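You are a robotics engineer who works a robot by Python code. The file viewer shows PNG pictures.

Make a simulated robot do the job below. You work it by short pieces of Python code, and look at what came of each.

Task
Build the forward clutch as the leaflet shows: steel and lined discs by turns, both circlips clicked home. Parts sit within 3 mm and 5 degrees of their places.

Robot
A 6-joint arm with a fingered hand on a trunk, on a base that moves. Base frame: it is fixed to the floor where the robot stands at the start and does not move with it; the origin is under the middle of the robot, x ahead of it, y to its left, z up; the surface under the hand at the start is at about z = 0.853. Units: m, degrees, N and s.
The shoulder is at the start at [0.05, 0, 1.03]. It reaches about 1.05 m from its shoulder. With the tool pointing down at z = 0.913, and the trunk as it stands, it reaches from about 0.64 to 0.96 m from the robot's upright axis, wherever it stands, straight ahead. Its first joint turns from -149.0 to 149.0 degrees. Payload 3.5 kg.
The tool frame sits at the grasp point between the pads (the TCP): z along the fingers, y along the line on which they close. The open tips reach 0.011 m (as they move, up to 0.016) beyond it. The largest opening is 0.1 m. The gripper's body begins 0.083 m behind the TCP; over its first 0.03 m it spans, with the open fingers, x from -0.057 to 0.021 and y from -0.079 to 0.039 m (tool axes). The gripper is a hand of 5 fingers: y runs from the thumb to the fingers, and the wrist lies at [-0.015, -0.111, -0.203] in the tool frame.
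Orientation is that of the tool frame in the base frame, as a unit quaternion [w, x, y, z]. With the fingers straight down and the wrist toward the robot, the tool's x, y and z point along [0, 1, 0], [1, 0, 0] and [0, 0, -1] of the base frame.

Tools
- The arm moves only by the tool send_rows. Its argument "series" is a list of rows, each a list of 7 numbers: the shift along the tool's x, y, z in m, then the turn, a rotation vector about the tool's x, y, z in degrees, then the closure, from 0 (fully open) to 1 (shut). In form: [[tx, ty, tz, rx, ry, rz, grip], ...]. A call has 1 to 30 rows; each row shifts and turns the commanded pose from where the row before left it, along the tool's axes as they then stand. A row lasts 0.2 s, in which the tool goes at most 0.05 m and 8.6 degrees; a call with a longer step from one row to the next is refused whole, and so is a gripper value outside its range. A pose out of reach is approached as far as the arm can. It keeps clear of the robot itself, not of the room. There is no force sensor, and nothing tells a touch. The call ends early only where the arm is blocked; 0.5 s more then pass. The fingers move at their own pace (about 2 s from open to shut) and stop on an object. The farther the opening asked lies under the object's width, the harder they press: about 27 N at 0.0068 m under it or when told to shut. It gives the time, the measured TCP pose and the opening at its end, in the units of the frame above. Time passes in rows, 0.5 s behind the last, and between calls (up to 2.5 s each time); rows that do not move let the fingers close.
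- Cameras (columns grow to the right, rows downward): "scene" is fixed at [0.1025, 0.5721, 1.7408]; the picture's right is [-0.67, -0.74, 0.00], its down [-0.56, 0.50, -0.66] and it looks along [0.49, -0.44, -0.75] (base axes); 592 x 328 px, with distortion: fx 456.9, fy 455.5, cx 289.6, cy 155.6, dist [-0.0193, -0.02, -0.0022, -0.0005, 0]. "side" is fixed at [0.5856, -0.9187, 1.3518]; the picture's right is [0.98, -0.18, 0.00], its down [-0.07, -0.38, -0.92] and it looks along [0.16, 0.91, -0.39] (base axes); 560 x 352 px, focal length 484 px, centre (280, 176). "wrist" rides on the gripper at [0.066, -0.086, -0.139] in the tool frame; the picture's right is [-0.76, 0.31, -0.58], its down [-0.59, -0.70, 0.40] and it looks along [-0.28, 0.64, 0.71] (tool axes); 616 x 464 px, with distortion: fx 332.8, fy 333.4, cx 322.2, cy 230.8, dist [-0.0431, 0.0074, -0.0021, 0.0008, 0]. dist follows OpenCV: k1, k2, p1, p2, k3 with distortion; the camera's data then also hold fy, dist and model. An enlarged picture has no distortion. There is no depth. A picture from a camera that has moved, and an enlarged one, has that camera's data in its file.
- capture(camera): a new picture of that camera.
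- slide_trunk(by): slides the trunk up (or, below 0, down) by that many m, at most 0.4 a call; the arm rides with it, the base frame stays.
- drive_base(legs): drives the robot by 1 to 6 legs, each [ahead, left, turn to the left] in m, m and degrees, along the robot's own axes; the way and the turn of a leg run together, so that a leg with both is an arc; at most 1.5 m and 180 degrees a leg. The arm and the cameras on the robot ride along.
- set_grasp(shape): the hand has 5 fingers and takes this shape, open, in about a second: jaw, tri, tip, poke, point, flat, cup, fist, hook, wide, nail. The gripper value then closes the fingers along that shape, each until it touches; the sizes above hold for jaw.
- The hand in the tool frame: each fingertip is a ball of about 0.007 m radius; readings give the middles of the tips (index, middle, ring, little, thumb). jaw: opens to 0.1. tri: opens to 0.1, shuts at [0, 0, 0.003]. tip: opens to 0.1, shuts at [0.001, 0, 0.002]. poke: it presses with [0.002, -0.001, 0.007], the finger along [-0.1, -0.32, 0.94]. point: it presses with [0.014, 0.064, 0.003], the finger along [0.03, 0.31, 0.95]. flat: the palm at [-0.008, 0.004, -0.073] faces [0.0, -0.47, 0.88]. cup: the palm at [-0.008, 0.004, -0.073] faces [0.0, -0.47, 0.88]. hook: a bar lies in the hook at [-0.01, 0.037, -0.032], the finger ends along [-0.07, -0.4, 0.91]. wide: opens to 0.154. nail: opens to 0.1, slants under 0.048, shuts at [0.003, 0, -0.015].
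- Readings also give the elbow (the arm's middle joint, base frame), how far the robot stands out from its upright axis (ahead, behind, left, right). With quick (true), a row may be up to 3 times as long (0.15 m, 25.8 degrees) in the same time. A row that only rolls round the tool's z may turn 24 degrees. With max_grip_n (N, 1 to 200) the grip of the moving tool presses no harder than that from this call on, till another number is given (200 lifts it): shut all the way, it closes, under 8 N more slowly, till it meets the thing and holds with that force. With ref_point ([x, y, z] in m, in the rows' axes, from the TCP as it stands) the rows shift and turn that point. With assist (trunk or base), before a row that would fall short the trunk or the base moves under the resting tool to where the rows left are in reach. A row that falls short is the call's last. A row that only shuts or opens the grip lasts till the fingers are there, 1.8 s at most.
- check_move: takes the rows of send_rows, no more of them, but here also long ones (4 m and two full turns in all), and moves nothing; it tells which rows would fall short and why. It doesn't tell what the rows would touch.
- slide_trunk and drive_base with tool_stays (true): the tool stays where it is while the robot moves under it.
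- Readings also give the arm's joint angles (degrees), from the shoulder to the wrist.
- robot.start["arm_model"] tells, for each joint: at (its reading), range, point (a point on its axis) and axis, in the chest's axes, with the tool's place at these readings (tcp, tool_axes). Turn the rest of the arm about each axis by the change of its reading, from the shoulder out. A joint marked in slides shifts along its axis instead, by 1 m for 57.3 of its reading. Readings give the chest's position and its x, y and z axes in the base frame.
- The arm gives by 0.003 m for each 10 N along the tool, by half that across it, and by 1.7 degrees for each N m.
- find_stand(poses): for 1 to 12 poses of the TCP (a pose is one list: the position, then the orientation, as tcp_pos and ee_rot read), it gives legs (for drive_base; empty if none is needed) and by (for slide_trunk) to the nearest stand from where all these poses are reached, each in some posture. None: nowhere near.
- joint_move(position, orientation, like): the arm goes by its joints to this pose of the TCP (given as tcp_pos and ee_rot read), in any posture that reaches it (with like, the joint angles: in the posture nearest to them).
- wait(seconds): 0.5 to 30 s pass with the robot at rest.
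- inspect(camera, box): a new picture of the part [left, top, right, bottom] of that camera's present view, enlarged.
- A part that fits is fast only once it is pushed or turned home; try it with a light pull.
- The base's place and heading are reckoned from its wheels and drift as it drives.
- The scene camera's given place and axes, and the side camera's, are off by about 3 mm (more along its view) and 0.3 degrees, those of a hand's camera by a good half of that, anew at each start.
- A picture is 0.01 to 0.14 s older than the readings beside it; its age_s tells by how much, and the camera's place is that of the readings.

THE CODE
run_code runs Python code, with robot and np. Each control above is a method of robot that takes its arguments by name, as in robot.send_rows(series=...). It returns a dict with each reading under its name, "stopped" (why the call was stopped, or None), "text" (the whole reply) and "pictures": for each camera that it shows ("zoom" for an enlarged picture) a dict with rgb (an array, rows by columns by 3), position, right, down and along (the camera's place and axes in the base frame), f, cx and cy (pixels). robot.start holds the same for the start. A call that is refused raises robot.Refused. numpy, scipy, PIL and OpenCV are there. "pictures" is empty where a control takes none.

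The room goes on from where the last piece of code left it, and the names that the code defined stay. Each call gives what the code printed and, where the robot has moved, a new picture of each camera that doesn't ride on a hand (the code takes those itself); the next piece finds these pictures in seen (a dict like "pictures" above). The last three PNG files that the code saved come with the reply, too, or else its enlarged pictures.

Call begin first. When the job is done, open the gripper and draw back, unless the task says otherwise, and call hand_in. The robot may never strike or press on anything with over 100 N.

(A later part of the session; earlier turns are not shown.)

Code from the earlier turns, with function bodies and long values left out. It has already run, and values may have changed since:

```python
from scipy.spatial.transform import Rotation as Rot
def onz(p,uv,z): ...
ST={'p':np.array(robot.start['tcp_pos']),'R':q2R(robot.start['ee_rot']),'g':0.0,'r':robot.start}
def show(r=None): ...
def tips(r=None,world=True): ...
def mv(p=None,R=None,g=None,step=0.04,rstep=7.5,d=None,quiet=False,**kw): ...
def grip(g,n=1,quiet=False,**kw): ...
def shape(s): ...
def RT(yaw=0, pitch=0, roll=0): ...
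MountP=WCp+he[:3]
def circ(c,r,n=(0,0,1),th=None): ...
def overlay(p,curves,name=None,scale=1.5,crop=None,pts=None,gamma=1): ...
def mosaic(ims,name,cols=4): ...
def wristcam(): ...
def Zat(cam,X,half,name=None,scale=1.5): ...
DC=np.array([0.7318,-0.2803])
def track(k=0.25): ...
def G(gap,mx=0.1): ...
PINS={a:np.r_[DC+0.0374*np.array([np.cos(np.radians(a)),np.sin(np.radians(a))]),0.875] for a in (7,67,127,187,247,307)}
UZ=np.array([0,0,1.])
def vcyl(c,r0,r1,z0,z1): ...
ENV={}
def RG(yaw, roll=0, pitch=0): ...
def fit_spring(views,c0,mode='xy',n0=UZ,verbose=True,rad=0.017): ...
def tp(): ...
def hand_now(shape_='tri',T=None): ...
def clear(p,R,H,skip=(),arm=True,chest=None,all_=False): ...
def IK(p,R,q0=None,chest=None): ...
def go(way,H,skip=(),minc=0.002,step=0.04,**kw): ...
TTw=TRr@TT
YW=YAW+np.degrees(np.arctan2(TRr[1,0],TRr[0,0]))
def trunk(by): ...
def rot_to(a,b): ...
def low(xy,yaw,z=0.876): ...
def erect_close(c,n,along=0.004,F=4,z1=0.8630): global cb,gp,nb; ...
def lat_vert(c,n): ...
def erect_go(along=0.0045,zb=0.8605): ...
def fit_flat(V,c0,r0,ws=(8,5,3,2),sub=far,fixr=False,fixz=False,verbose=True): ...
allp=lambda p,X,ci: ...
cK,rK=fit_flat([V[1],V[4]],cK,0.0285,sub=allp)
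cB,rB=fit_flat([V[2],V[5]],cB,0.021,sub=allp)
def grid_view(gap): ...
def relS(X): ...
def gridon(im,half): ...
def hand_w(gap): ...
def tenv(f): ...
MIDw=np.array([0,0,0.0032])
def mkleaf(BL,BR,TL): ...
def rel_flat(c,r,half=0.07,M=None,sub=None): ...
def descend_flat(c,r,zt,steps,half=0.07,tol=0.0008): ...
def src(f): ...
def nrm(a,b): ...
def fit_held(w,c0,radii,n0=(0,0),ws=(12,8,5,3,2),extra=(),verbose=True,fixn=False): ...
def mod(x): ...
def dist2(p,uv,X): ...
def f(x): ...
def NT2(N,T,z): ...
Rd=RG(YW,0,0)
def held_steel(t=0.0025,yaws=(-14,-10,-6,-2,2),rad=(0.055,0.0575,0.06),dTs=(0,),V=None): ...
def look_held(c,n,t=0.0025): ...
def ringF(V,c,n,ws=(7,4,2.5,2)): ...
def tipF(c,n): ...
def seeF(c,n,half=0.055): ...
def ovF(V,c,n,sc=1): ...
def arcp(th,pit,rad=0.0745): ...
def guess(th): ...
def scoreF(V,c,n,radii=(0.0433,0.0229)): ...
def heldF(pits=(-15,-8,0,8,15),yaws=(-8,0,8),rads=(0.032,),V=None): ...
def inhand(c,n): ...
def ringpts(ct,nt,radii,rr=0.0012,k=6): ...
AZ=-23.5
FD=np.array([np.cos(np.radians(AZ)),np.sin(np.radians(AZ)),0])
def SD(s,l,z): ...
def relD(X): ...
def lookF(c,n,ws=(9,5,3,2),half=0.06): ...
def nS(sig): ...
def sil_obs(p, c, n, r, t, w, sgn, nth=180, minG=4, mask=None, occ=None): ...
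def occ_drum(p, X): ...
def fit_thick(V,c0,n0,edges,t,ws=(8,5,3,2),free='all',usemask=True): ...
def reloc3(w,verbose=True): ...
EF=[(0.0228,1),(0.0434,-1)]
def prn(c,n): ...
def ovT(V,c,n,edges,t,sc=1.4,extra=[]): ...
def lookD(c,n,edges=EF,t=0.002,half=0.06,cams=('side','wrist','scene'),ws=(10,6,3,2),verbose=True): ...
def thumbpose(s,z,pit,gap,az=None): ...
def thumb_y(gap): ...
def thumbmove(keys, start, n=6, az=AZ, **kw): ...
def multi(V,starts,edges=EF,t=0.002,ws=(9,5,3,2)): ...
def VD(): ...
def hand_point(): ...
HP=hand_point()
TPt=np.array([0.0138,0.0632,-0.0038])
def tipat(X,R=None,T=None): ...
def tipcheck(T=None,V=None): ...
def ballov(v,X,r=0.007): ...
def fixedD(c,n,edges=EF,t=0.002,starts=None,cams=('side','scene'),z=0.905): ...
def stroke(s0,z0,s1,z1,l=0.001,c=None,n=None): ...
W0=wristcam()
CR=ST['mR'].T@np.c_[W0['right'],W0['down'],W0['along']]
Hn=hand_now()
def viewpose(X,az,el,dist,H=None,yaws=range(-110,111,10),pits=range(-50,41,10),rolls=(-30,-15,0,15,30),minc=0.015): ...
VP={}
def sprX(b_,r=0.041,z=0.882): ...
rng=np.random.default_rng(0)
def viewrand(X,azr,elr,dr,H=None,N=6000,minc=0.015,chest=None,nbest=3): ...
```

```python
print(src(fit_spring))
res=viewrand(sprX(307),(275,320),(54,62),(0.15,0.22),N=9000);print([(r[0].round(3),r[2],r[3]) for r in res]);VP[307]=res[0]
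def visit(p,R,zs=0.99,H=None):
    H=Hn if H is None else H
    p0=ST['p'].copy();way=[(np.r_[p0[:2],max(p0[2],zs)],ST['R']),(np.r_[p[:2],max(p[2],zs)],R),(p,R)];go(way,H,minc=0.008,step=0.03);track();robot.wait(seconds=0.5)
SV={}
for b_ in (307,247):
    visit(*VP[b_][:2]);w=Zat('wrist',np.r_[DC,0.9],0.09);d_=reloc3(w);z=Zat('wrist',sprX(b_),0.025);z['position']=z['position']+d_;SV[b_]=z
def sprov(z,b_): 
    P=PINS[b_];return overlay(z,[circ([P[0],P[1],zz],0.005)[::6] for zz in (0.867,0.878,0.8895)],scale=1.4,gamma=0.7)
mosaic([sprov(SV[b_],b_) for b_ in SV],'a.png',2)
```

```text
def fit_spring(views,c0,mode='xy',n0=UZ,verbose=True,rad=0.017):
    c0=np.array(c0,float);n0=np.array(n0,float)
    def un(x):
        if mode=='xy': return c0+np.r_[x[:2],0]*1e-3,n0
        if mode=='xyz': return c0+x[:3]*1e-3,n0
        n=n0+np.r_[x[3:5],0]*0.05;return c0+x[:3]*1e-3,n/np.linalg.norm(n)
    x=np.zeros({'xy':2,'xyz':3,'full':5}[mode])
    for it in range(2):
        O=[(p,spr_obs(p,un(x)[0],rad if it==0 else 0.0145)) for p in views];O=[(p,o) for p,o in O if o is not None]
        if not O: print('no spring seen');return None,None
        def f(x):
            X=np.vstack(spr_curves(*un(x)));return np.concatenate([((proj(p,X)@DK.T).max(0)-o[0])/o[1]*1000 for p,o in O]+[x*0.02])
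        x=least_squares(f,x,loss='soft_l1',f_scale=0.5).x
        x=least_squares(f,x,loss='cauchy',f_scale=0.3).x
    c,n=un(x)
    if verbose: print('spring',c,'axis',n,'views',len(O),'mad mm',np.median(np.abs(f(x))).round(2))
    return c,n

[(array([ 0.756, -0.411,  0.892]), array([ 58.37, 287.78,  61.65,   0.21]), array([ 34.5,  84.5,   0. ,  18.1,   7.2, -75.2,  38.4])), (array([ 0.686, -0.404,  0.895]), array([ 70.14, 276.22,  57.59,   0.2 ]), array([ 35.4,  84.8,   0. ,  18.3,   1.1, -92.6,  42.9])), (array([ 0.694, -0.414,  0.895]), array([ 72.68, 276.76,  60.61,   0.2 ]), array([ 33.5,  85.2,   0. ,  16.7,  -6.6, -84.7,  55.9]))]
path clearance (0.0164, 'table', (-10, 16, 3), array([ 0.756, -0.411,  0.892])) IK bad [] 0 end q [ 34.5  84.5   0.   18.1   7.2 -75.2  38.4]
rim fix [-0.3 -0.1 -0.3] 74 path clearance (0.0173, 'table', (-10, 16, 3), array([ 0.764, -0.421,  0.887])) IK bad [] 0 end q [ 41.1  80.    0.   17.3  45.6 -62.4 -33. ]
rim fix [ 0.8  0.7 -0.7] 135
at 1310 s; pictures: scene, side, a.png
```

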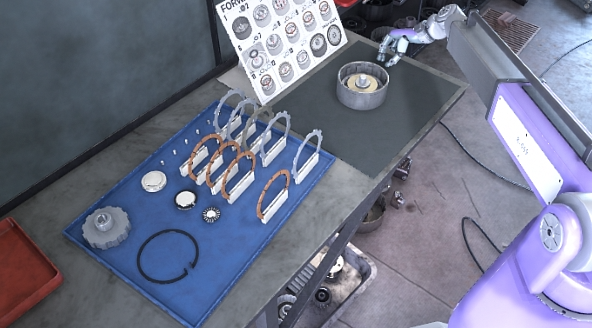

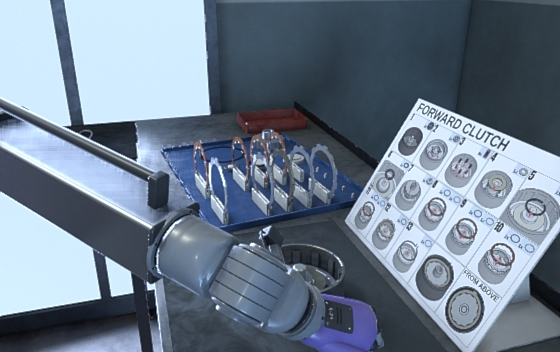

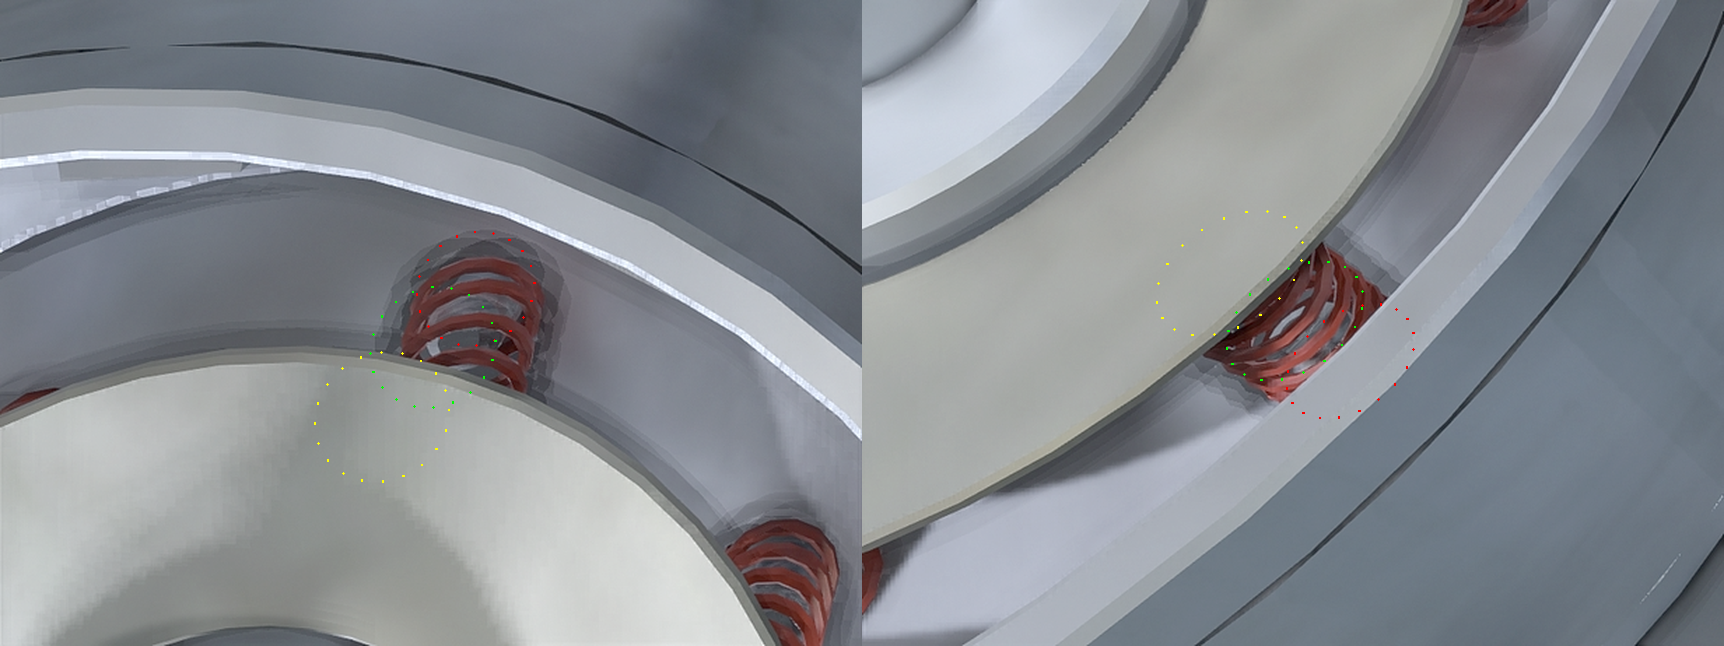

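```python
mv(np.r_[ST['p'][:2],1.0],quiet=True);mv(SD(-0.02,0,1.02),RG(AZ-25,0,-20),quiet=True);track()
shape('point');grip(1,1,max_grip_n=200,quiet=True)
ENV['retainer']=vcyl(DC,0.0228,0.0434,0.8905,0.893)
for yw in (-25,-35,-45):
    for pit in (-17,-24,-30):
        R=RG(AZ+yw,0,pit);o=[]
        for X in (SD(0.054,0,0.8895),SD(0.048,0,0.8895)):
            p=X-R@TPt;o.append((IK(p,R)[1],clear(p,R,HP[HP[:,2]<-0.012],skip=('retainer',))[:3]))
        print(yw,pit,o)
```

```text
-25 -17 [(True, (0.0032, 'post2', (-11, 22, -33))), (True, (0.0009, 'post2', (-11, 22, -33)))]
-25 -24 [(True, (0.0018, 'ribs', (12, 56, -25))), (True, (0.0061, 'post2', (-11, 22, -33)))]
-25 -30 [(True, (-0.0004, 'ribs', (12, 56, -25))), (True, (0.0054, 'ribs', (12, 56, -25)))]
-35 -17 [(True, (0.0014, 'post2', (-11, 22, -33))), (True, (0.0005, 'post2', (-11, 22, -33)))]
-35 -24 [(True, (0.0022, 'ribs', (12, 56, -25))), (True, (0.0044, 'post2', (-11, 22, -33)))]
-35 -30 [(True, (0.0002, 'ribs', (12, 56, -25))), (True, (0.006, 'ribs', (12, 56, -25)))]
-45 -17 [(True, (0.0016, 'post2', (-11, 22, -33))), (True, (0.0005, 'post2', (-11, 22, -33)))]
-45 -24 [(True, (0.0026, 'ribs', (12, 56, -25))), (True, (0.0041, 'post2', (-11, 22, -33)))]
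-45 -30 [(True, (0.0008, 'ribs', (12, 56, -25))), (True, (0.0067, 'ribs', (12, 56, -25)))]
at 1316 s; pictures: scene, side
```

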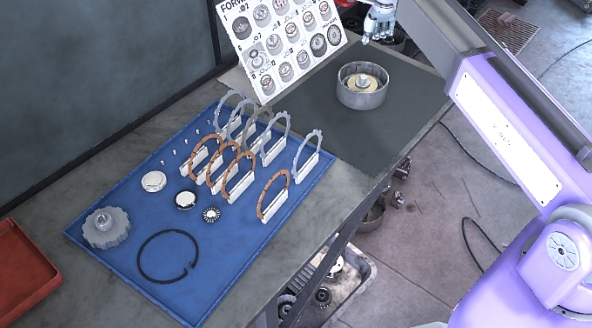

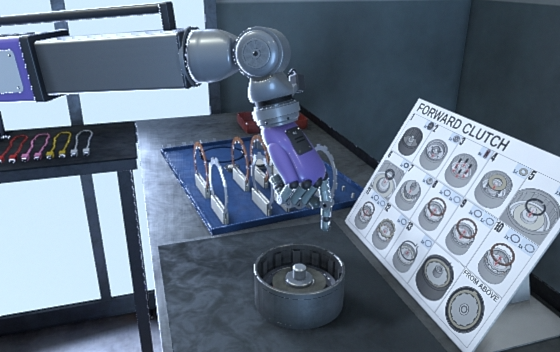

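```python
Rq=RG(AZ-25,0,-24)
go([tipat(SD(0.05,0,0.96)),tipat(SD(0.053,0.001,0.925))],HP,step=0.02);track()
mv(*tipat(SD(0.0548,0.001,0.903)),step=0.005,quiet=True);print(relD(tips()[0]))
mv(*tipat(SD(0.0548,0.001,0.8885)),step=0.003,quiet=True);print(relD(tips()[0]))
cR0=SD(0,0,0.8915)
def retfit(): return fixedD(cR0,UZ,starts=[(cR0,UZ),(cR0+[0,0,0.001],nS(-3))])
c,n,V=retfit()
mv(*tipat(SD(0.0478,0.001,0.8885)),step=0.001,quiet=True);print(relD(tips()[0]),tips(world=False)[0]);c,n,V=retfit()
mv(d=[0,0,0.004],step=0.001,quiet=True);robot.wait(seconds=0.5);print(relD(tips()[0]));c,n,V=retfit()
mosaic(ovT(V,c,n,EF,0.002,1.5),'a.png',2)
```

```text
path clearance (0.0086, 'wall', (14, 63, -4), array([ 0.731, -0.265,  0.947])) IK bad [] 0 end q [ 21.6  88.8   0.   13.   -6.  -77.2  27.7]
[ 51.9   0.6 903.7]
[ 53.    0.9 891.1]
[209, 207] ring s,l,z [  0.1  -0.2 891.7] slope -1.3 side tilt 1.7
[ 48.6   1.5 890.8] [ 0.014   0.0628 -0.0038]
[189, 129] ring s,l,z [ -0.4   0.  891.8] slope -1.4 side tilt 1.6
[ 48.3   0.  895.1]
[196, 196] ring s,l,z [ -0.4   0.2 891.8] slope -2.3 side tilt 0.2
at 1325 s; pictures: scene, side, a.png
```

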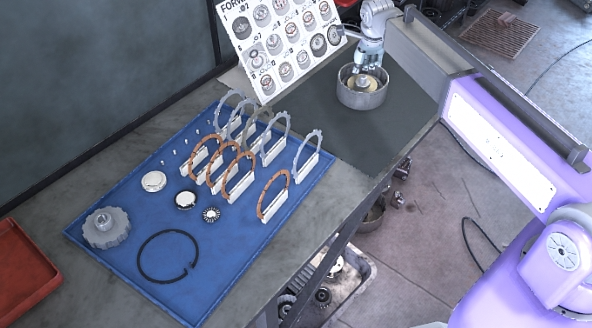

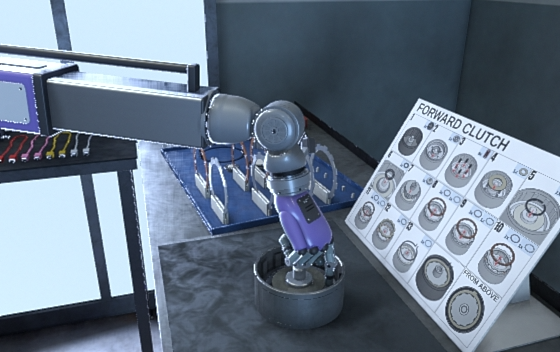

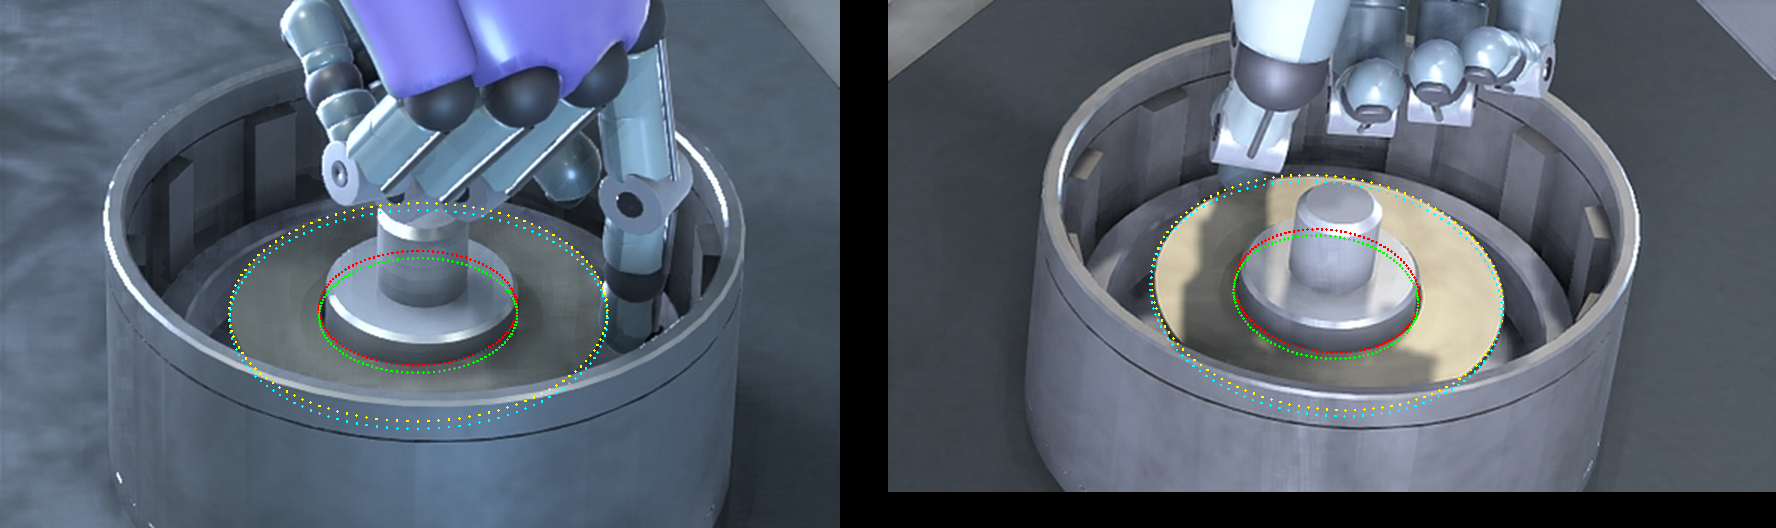

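```python
mv(d=[0,0,0.0012]-0.0004*FD,step=0.001,quiet=True);robot.wait(seconds=0.5);c,n,V=retfit()
mv(*tipat(SD(0.0485,0.001,0.8885)),step=0.001,quiet=True);c,n,V=retfit()
mv(*tipat(SD(0.0548,0.001,0.8885)),step=0.0015,quiet=True);mv(*tipat(SD(0.0535,0.001,0.93)),step=0.005,quiet=True);mv(d=[0,0,0.06],quiet=True);track()
c,n,V=retfit();mosaic(ovT(V,c,n,EF,0.002,1.5),'a.png',2)
```

```text
[195, 194] ring s,l,z [ -0.5   0.3 891.8] slope -2.1 side tilt 0.2
[184, 120] ring s,l,z [ -0.5   0.3 891.8] slope -1.1 side tilt 1.9
[247, 247] ring s,l,z [ -0.6   0.3 891.7] slope -1.1 side tilt 1.4
at 1332 s; pictures: scene, side, a.png
```

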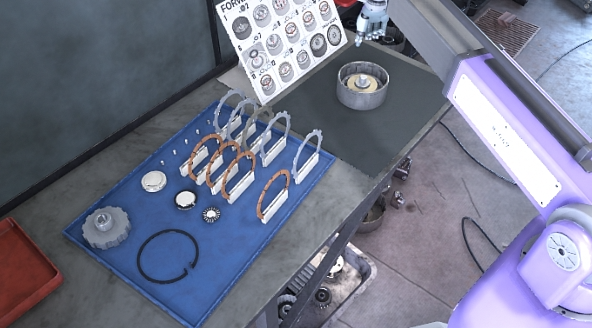

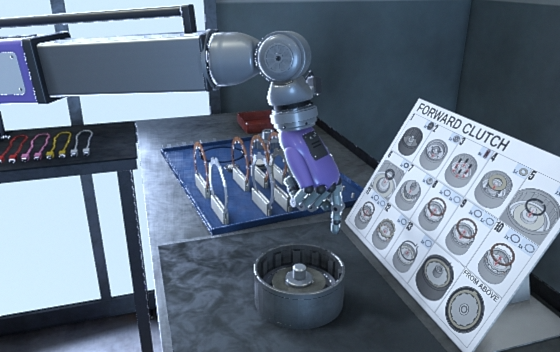

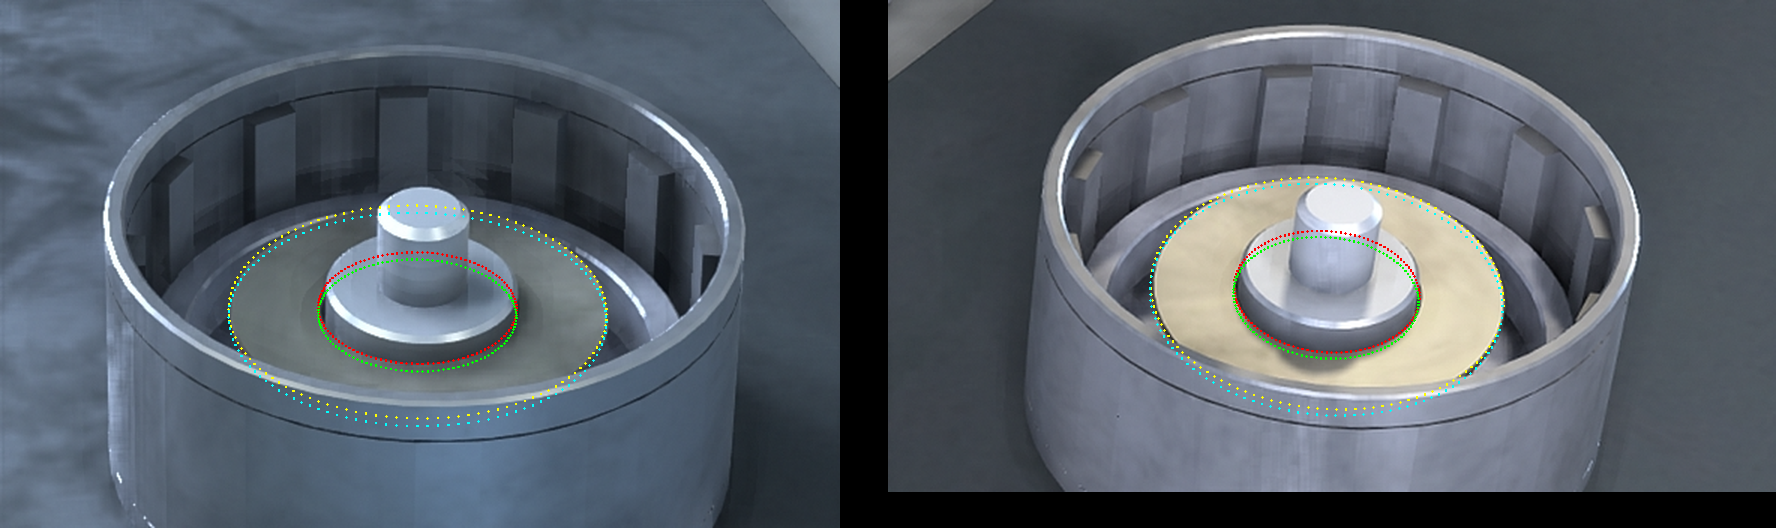

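```python
cRet=c.copy()
mv(SD(0,0,1.0),RG(-53,0,0),quiet=True);shape('tri');grip(G(0.092),2,max_grip_n=200,quiet=True);tp()
Rr2=RG(-53,-2.5,0);Hw=hand_w(0.092)
pr=np.r_[DC,0.892]-Rr2@MIDw
print(IK(pr,Rr2),clear(pr,Rr2,Hw,all_=True,skip=('ribs',)))
go([(pr+[0,0,0.06],Rr2)],Hw,step=0.02);track()
top=np.r_[cRet[:2],0.8928]
for z in (0.935,0.935):
    e,m,w,cc=rel_flat(top,0.0434);mv(d=np.r_[e[:2]*0.8,z-m[2]],step=0.005,quiet=True)
e,m,w,cc=rel_flat(top,0.0434);print(relD(tips()[[0,1,4]]))
V=VD();mosaic([overlay(w,[circ(cc,0.0434)],scale=1.4)]+[overlay(v,[],scale=1.4,pts=tips()[[0,1,4]]) for v in (V[0],V[2])],'a.png',2)
```

```text
1335.3 gap 0.0848 idx [ 9.5 52.3  1.2] thumb [  0.1 -53.1   3. ] mid [-8.9 52.9  4. ]
(array([ 17.7,  81.6,   0. ,   9.6, -27.6, -54.4,  45.3]), True) [(0.0016, 'wall', (-10, 58, -28)), (0.0023, 'retainer', (0, -53, 3)), (0.0028, 'pisring', (-9, 53, 4)), (0.0029, 'p127', (0, -53, 3))]
path clearance (0.0277, 'wall', (-9, 53, 4), array([ 0.732, -0.28 ,  0.955])) IK bad [] 0 end q [ 17.7  87.    0.    9.2 -26.  -59.2  42.4]
centre-pinch mm [1.6 1. ] pinch z 0.9523 tips z [0.9538 0.9519 0.9525]
centre-pinch mm [-1.7 -0.9] pinch z 0.9358 tips z [0.9373 0.9353 0.9359]
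centre-pinch mm [-1.1  1.6] pinch z 0.9341 tips z [0.9356 0.9336 0.9342]
[[ 50.5 -18.2 935. ]
 [ 41.9 -34.5 933.1]
 [-46.   26.4 933.8]]
rim fix [ 0.4 -0.9 -0.4] 105
at 1345 s; pictures: scene, side, a.png
```

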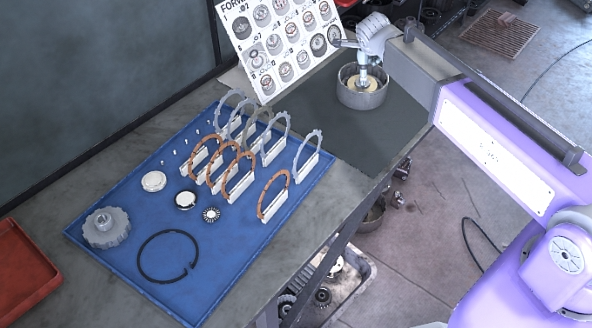

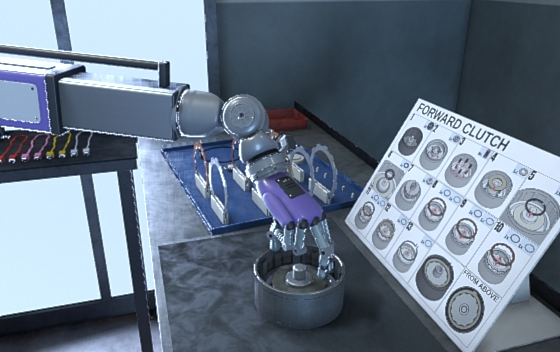

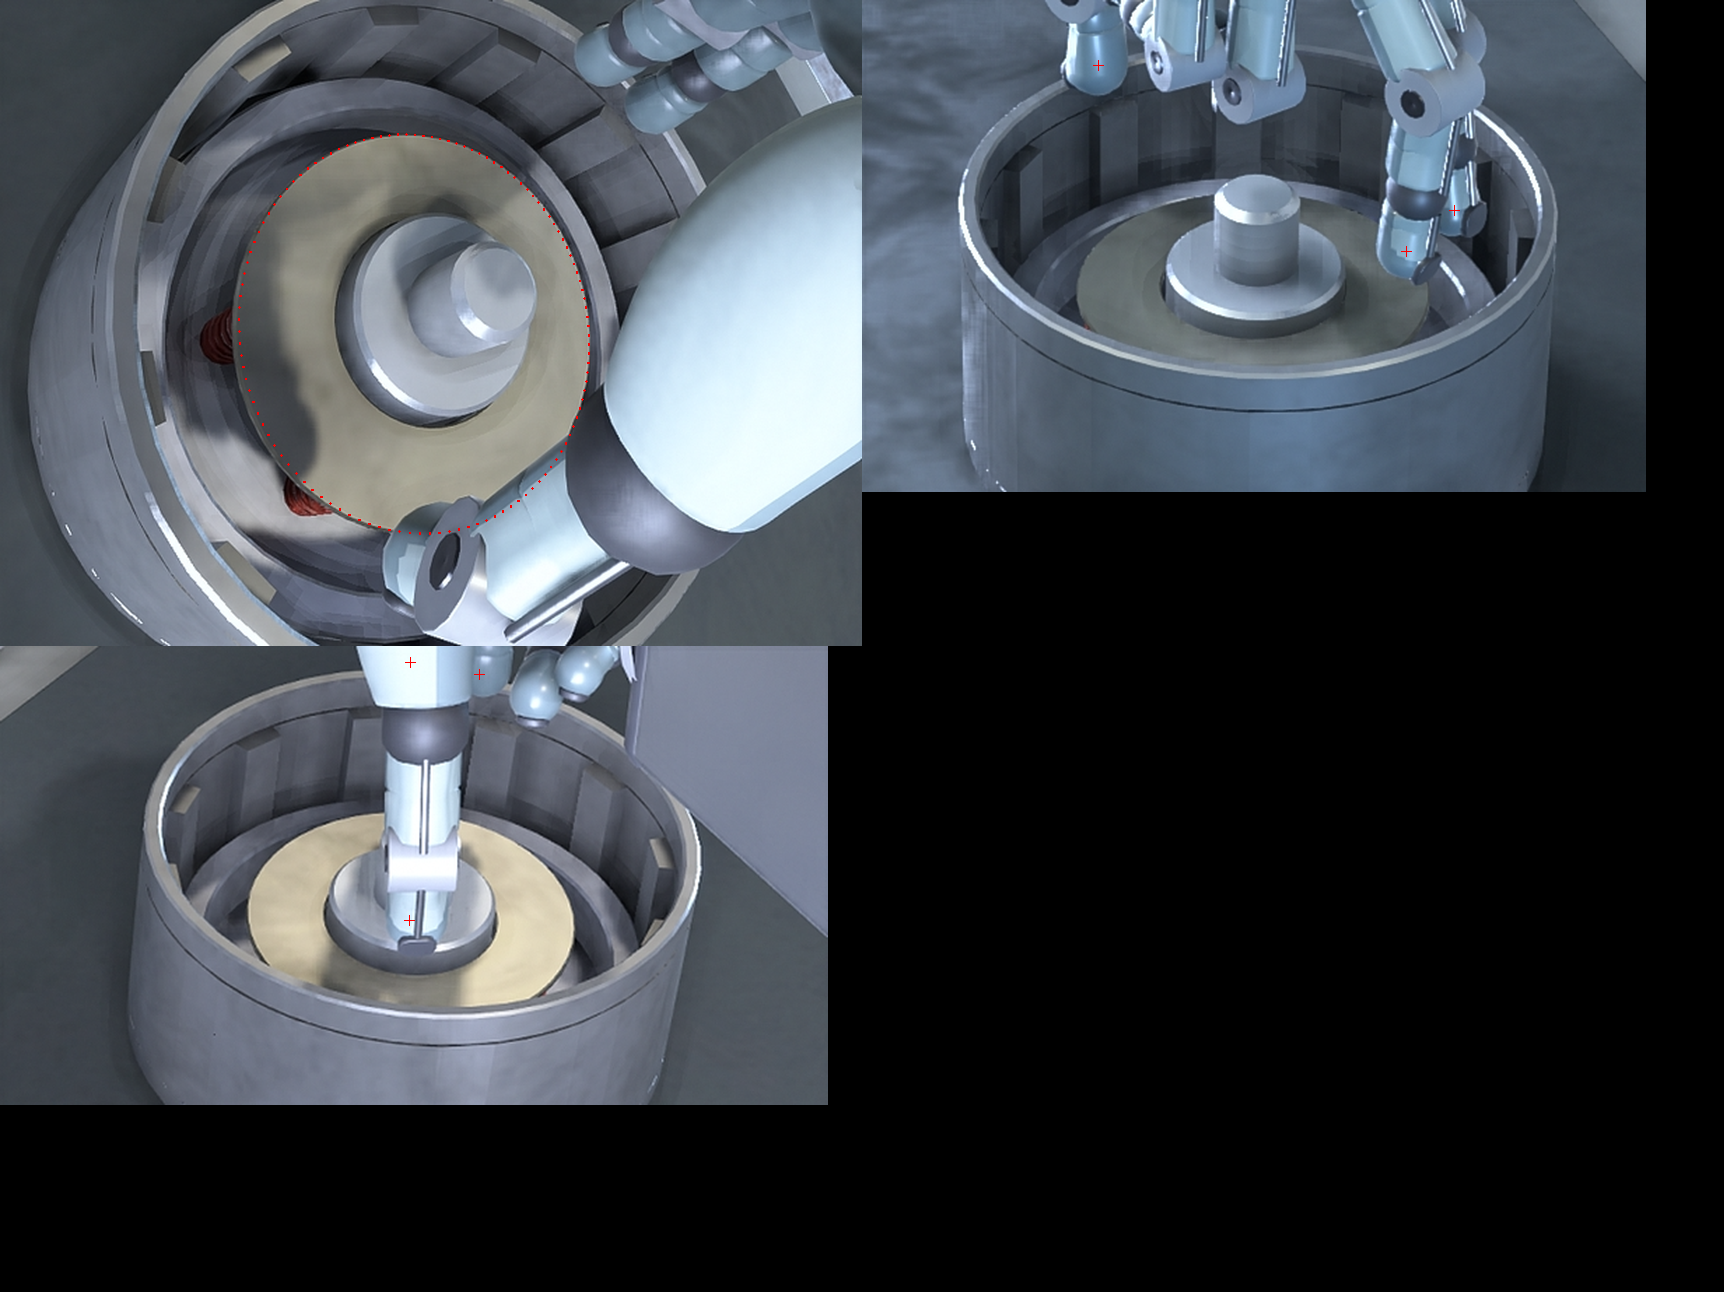

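```python
w,cc=descend_flat(top,0.0434,0.8922,(0.921,0.909,0.899,0.893));show();print(relD(tips()[[0,1,4]]))
grip(G(0.079),3,max_grip_n=6);print(relD(tips()[[0,1,4]]));c,n,V=retfit()
mv(d=[0,0,0.0045],step=0.001,quiet=True);robot.wait(seconds=0.7);print(relD(tips()[[0,1,4]]))
c,n,V=fixedD(cR0,UZ,starts=[(cR0+[0,0,dz],UZ) for dz in (0,0.002,0.004)])
mosaic(ovT(V,c,n,EF,0.002,1.5),'a.png',2)
```

```text
centre-pinch mm [-1.1  1.7] pinch z 0.9341 tips z [0.9356 0.9336 0.9342]
centre-pinch mm [ 0.2 -1.5] pinch z 0.9223 tips z [0.9239 0.9219 0.9224]
centre-pinch mm [0.3 2.1] pinch z 0.9084 tips z [0.9099 0.9079 0.9086]
centre-pinch mm [ 0.  -0.3] pinch z 0.8991 tips z [0.9007 0.8987 0.8992]
centre-pinch mm [-1.1  0.6] pinch z 0.8918 tips z [0.8933 0.8914 0.892 ]
centre-pinch mm [-0.4  0.5] pinch z 0.892 tips z [0.8935 0.8916 0.8922]
t 1359.1 tcp [ 0.7292 -0.2786  0.8951] err mm [-0.8 -0.2 -0.1] rot err [-0.  -0.  -0.1] gap 0.0845 J [17.7, 81.8, 0.0, 9.5, -27.6, -54.7, 45.4] stopped None
[[ 47.1 -17.2 893.5]
 [ 38.4 -33.5 891.5]
 [-49.5  27.4 892. ]]
gap 0.0794 tips [0.0085, 0.0475, 0.0015] [-0.0099, 0.047, 0.0044] [0.0003, -0.0473, 0.0031]
[[ 44.8 -15.4 895. ]
 [ 35.2 -31.2 892.9]
 [-41.7  24.4 894. ]]
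[166, 166] ring s,l,z [ -0.5   0.3 891.6] slope -1.1 side tilt 2.1
[[ 44.  -16.  896.6]
 [ 35.3 -32.1 896.4]
 [-38.8  21.4 897.7]]
[158, 158, 132] ring s,l,z [ -0.5   0.4 893.1] slope -3.8 side tilt 0.4
at 1364 s; pictures: scene, side, a.png
```

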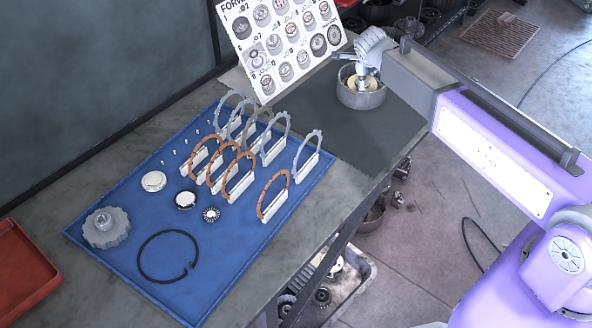

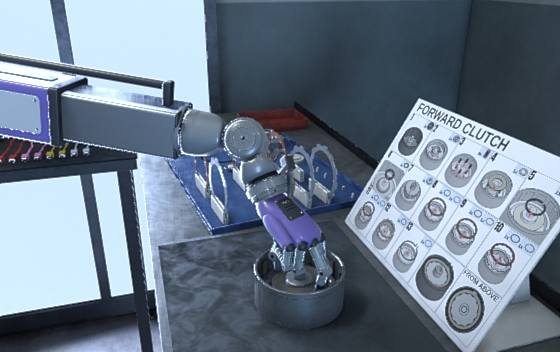

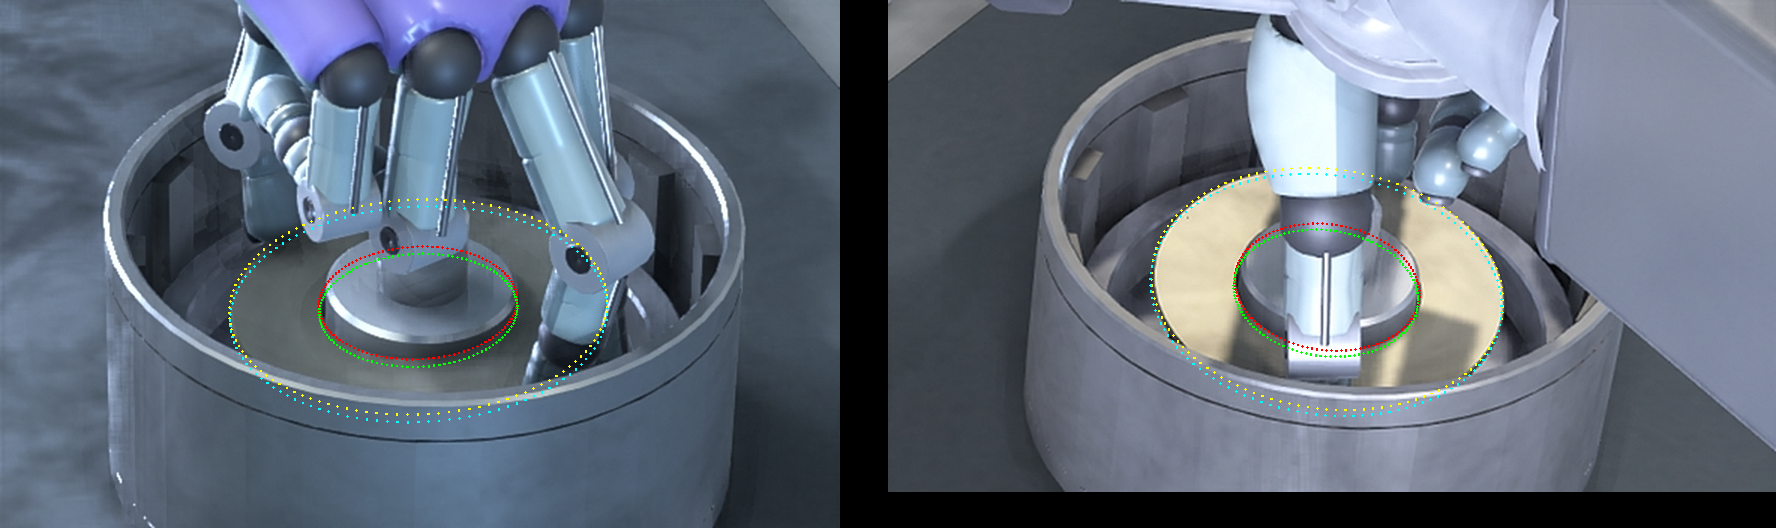

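```python
mv(d=[0,0,-0.002],step=0.001,quiet=True)
grip(G(0.091),2,max_grip_n=200);c,n,V=retfit()
mv(d=[0,0,0.05],step=0.005,quiet=True);mv(d=[0,0,0.05],quiet=True);track()
c,n,V=fixedD(cR0,UZ,starts=[(cR0+[0,0,dz],UZ) for dz in (0,-0.001)])
grip(G(0.02),2,quiet=True)
mv(np.r_[ST['p'][:2],1.0],RG(AZ,0,0),quiet=True)
SV={}
for b_ in (307,):
    visit(*VP[b_][:2]);w=Zat('wrist',np.r_[DC,0.9],0.09);d_=reloc3(w);z=Zat('wrist',sprX(b_),0.025);z['position']=z['position']+d_;SV[b_]=z
mosaic([sprov(SV[b_],b_) for b_ in SV]+[overlay(w,[],scale=1.4,gamma=0.7)],'a.png',2)
```

```text
gap 0.0903 tips [0.0089, 0.0508, 0.001] [-0.0088, 0.0528, 0.004] [-0.0004, -0.0539, 0.0034]
[157, 122] ring s,l,z [ -0.3   0.3 890.4] slope 0.2 side tilt 0.1
[243, 242] ring s,l,z [ -0.4   0.4 890.5] slope -0.2 side tilt -0.0
path clearance (0.0164, 'table', (-10, 16, 3), array([ 0.756, -0.411,  0.892])) IK bad [] 0 end q [ 34.4  84.4   0.   18.1   7.2 -75.1  38.4]
rim fix [-0.4 -0.9  0.6] 71
at 1377 s; pictures: scene, side, a.png
```

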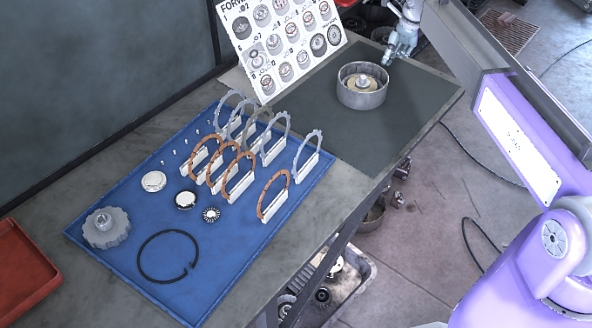

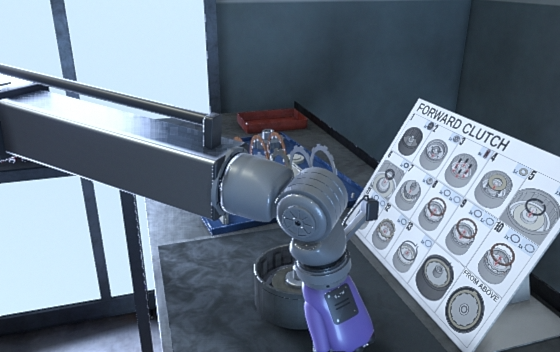

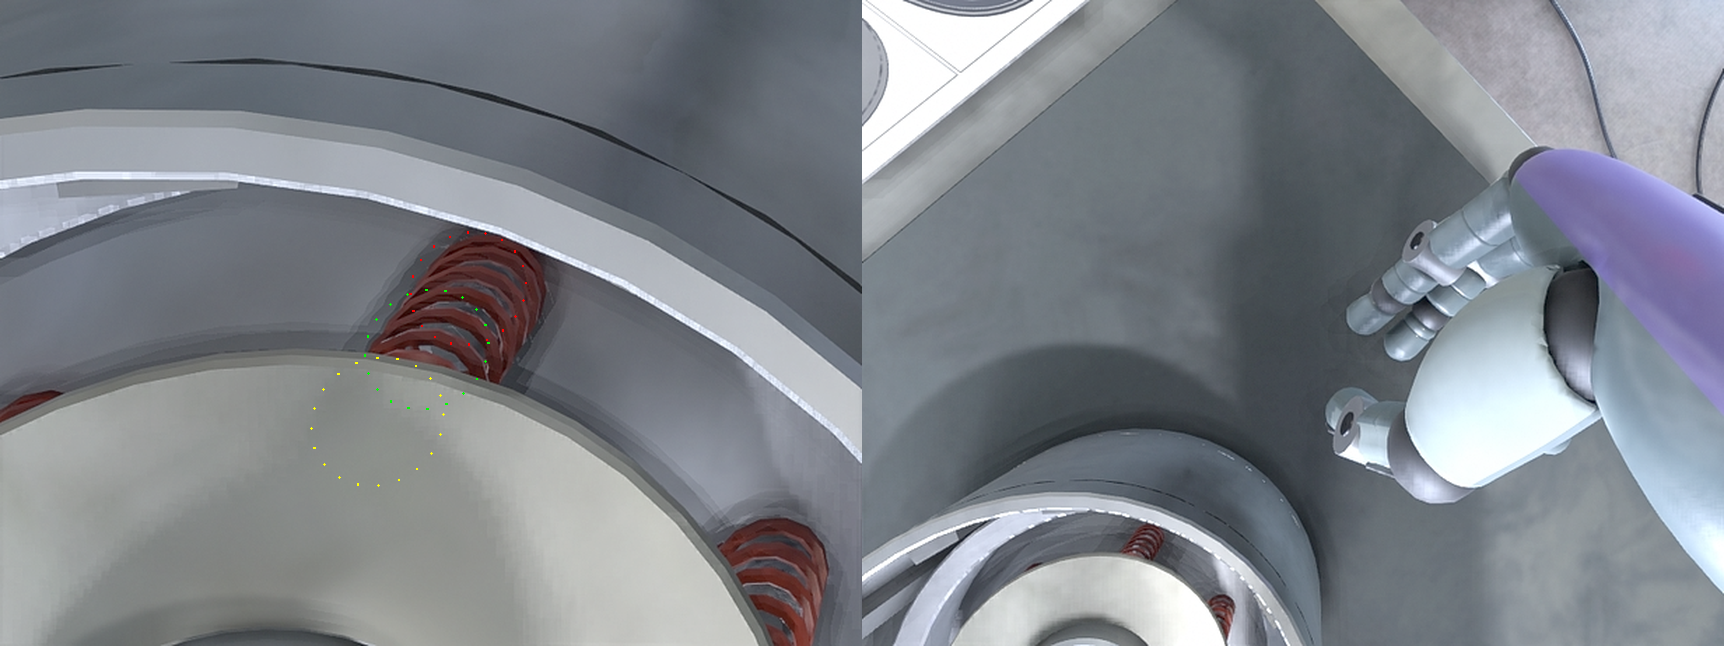

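```python
ENV['retainer']=vcyl(DC,0.0228,0.0434,0.8895,0.8915)
mv(np.r_[ST['p'][:2],1.03],quiet=True);mv([0.74,-0.2,1.07],RG(0,0,0),quiet=True);trunk(-0.0) if False else None
Rv=RT(YW,-20);pv=np.r_[((cK+cB)/2)[:2],1.13]-Rv@MountP+0.01*TTw;print(pv)
go([(np.array([0.74,0.1,1.08]),Rd),(pv+[0,0,0.07],Rv),(pv+[0,0,0.045],Rv)],hand_now(),minc=0.015);track();robot.wait(seconds=0.5)
VK=[Zat('wrist',cK,0.04),Zat('scene',cK,0.035),Zat('side',cK,0.025)];VB=[Zat('wrist',cB,0.035),Zat('scene',cB,0.03),Zat('side',cB,0.022)]
mosaic([overlay(v,[],scale=1,gamma=0.7) for v in VK+VB],'a.png',3)
```

```text
[0.7562 0.2682 0.9677]
path clearance (0.0227, 'L3', (-9, 17, 4), array([0.756, 0.268, 1.013])) IK bad [] 0 end q [-19.9  93.9   0.   13.8  -1.8 -77.    6.3]
at 1386 s; pictures: scene, side, a.png
```

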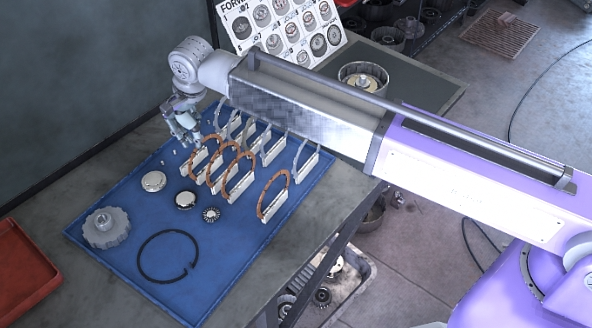

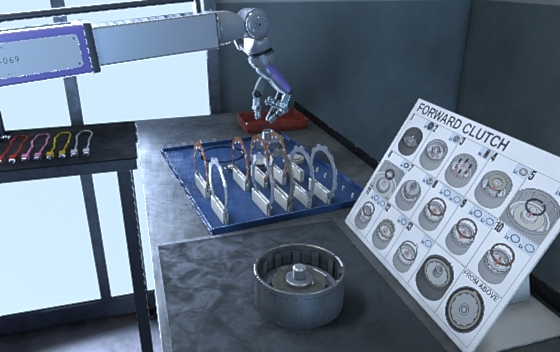

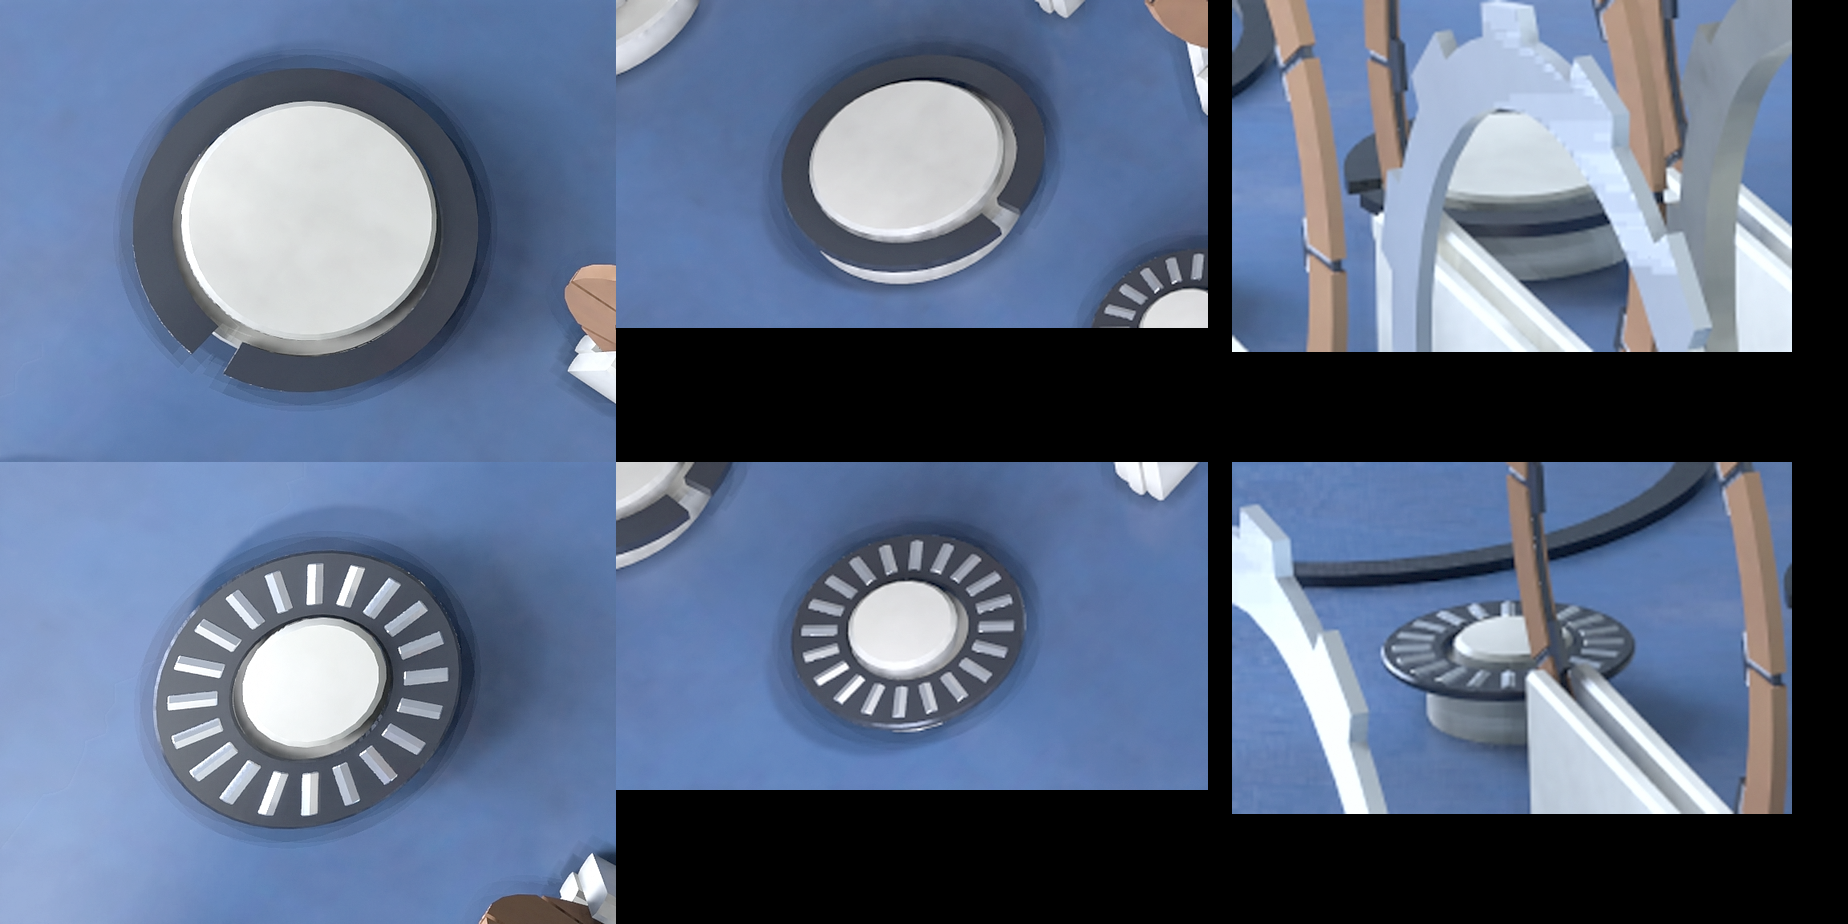

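```python
EK=[(0.0286,-1)];EB=[(0.0212,-1)]
cK2,nK,s_=fit_thick(VK,cK-[0,0,0.0005],UZ,[(0.0286,-1)],0.002,ws=(8,5,3,2),free='pos');print(cK2,s_)
cB2,nB,s_=fit_thick(VB,cB-[0,0,0.002],UZ,[(0.0212,-1)],0.002,ws=(8,5,3,2),free='pos');print(cB2,s_)
g1=onz(VK[0],np.array([[192,352],[225,374]],float),0.8663);print('gap az',np.degrees(np.arctan2(*(g1.mean(0)-cK2)[1::-1])),np.linalg.norm(g1[0]-g1[1]))
mosaic(ovT(VK,cK2,UZ,EK,0.002,1)+ovT(VB,cB2,UZ,EB,0.002,1),'a.png',3)
for nm,cc,gp in (('clip',cK2,0.064),('brg',cB2,0.05)):
    for yw in range(-60,75,15):
        R=RG(yw,-2.5,0);p=cc-R@MIDw;print(nm,yw,IK(p,R)[1],clear(p,R,hand_w(gp),skip=(nm,'table'),all_=True)[:2])
```

```text
[0.7483 0.3223 0.8659] 238.5902578699441
[0.6699 0.3037 0.866 ] 181.00784142860493
gap az -166.70658612260047 0.006526832272758556
clip -60 True [(-0.0056, 'L3', (-10, 52, -40)), (-0.0051, 'rackL3', (-9, 47, -15))]
clip -45 True [(-0.007, 'L3', (-11, 39, -63)), (-0.0029, 'L4', (-48, 14, -47))]
clip -30 True [(0.0027, 'L3', (-32, 25, -68)), (0.004, 'L4', (-45, 8, -48))]
clip -15 True [(-0.007, 'L3', (-32, 25, -62)), (0.01, 'L4', (-39, -4, -49))]
clip 0 True [(-0.0079, 'L3', (-49, 18, -84)), (0.0111, 'brg', (0, -45, -9))]
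clip 15 True [(-0.0077, 'L3', (-45, 8, -48)), (0.0088, 'brg', (0, -45, -9))]
clip 30 True [(-0.0066, 'L3', (-42, 2, -48)), (0.0122, 'brg', (0, -45, -9))]
clip 45 True [(-0.0057, 'L3', (-36, -10, -49)), (0.0074, 'L4', (0, -45, -51))]
clip 60 True [(-0.0042, 'L3', (-33, -16, -50)), (-0.0018, 'L4', (0, -45, -51))]
brg -60 True [(0.001, 'L2', (-11, 35, -68)), (0.0028, 'rackL2', (-9, 45, -22))]
brg -45 True [(-0.0078, 'L2', (-31, 24, -55)), (0.0128, 'L4', (-10, 52, -34))]
brg -30 True [(-0.0053, 'L2', (-30, 18, -37)), (0.0009, 'L4', (-10, 52, -34))]
brg -15 True [(-0.0103, 'L2', (-48, 15, -54)), (0.0012, 'L4', (-10, 52, -34))]
brg 0 True [(-0.0081, 'L2', (-42, 2, -48)), (0.011, 'clip', (9, 33, -4))]
brg 15 True [(-0.0057, 'L2', (-36, -10, -49)), (0.0098, 'clip', (-9, 39, -9))]
brg 30 True [(-0.0052, 'L2', (-33, -16, -50)), (0.0055, 'L4', (-49, 16, -67))]
brg 45 True [(0.002, 'L4', (-48, 14, -47)), (0.0028, 'L2', (-33, -16, -50))]
brg 60 True [(0.0059, 'L2', (-29, -41, -115)), (0.0095, 'L4', (-45, 8, -48))]
at 1386 s; pictures: a.png
```

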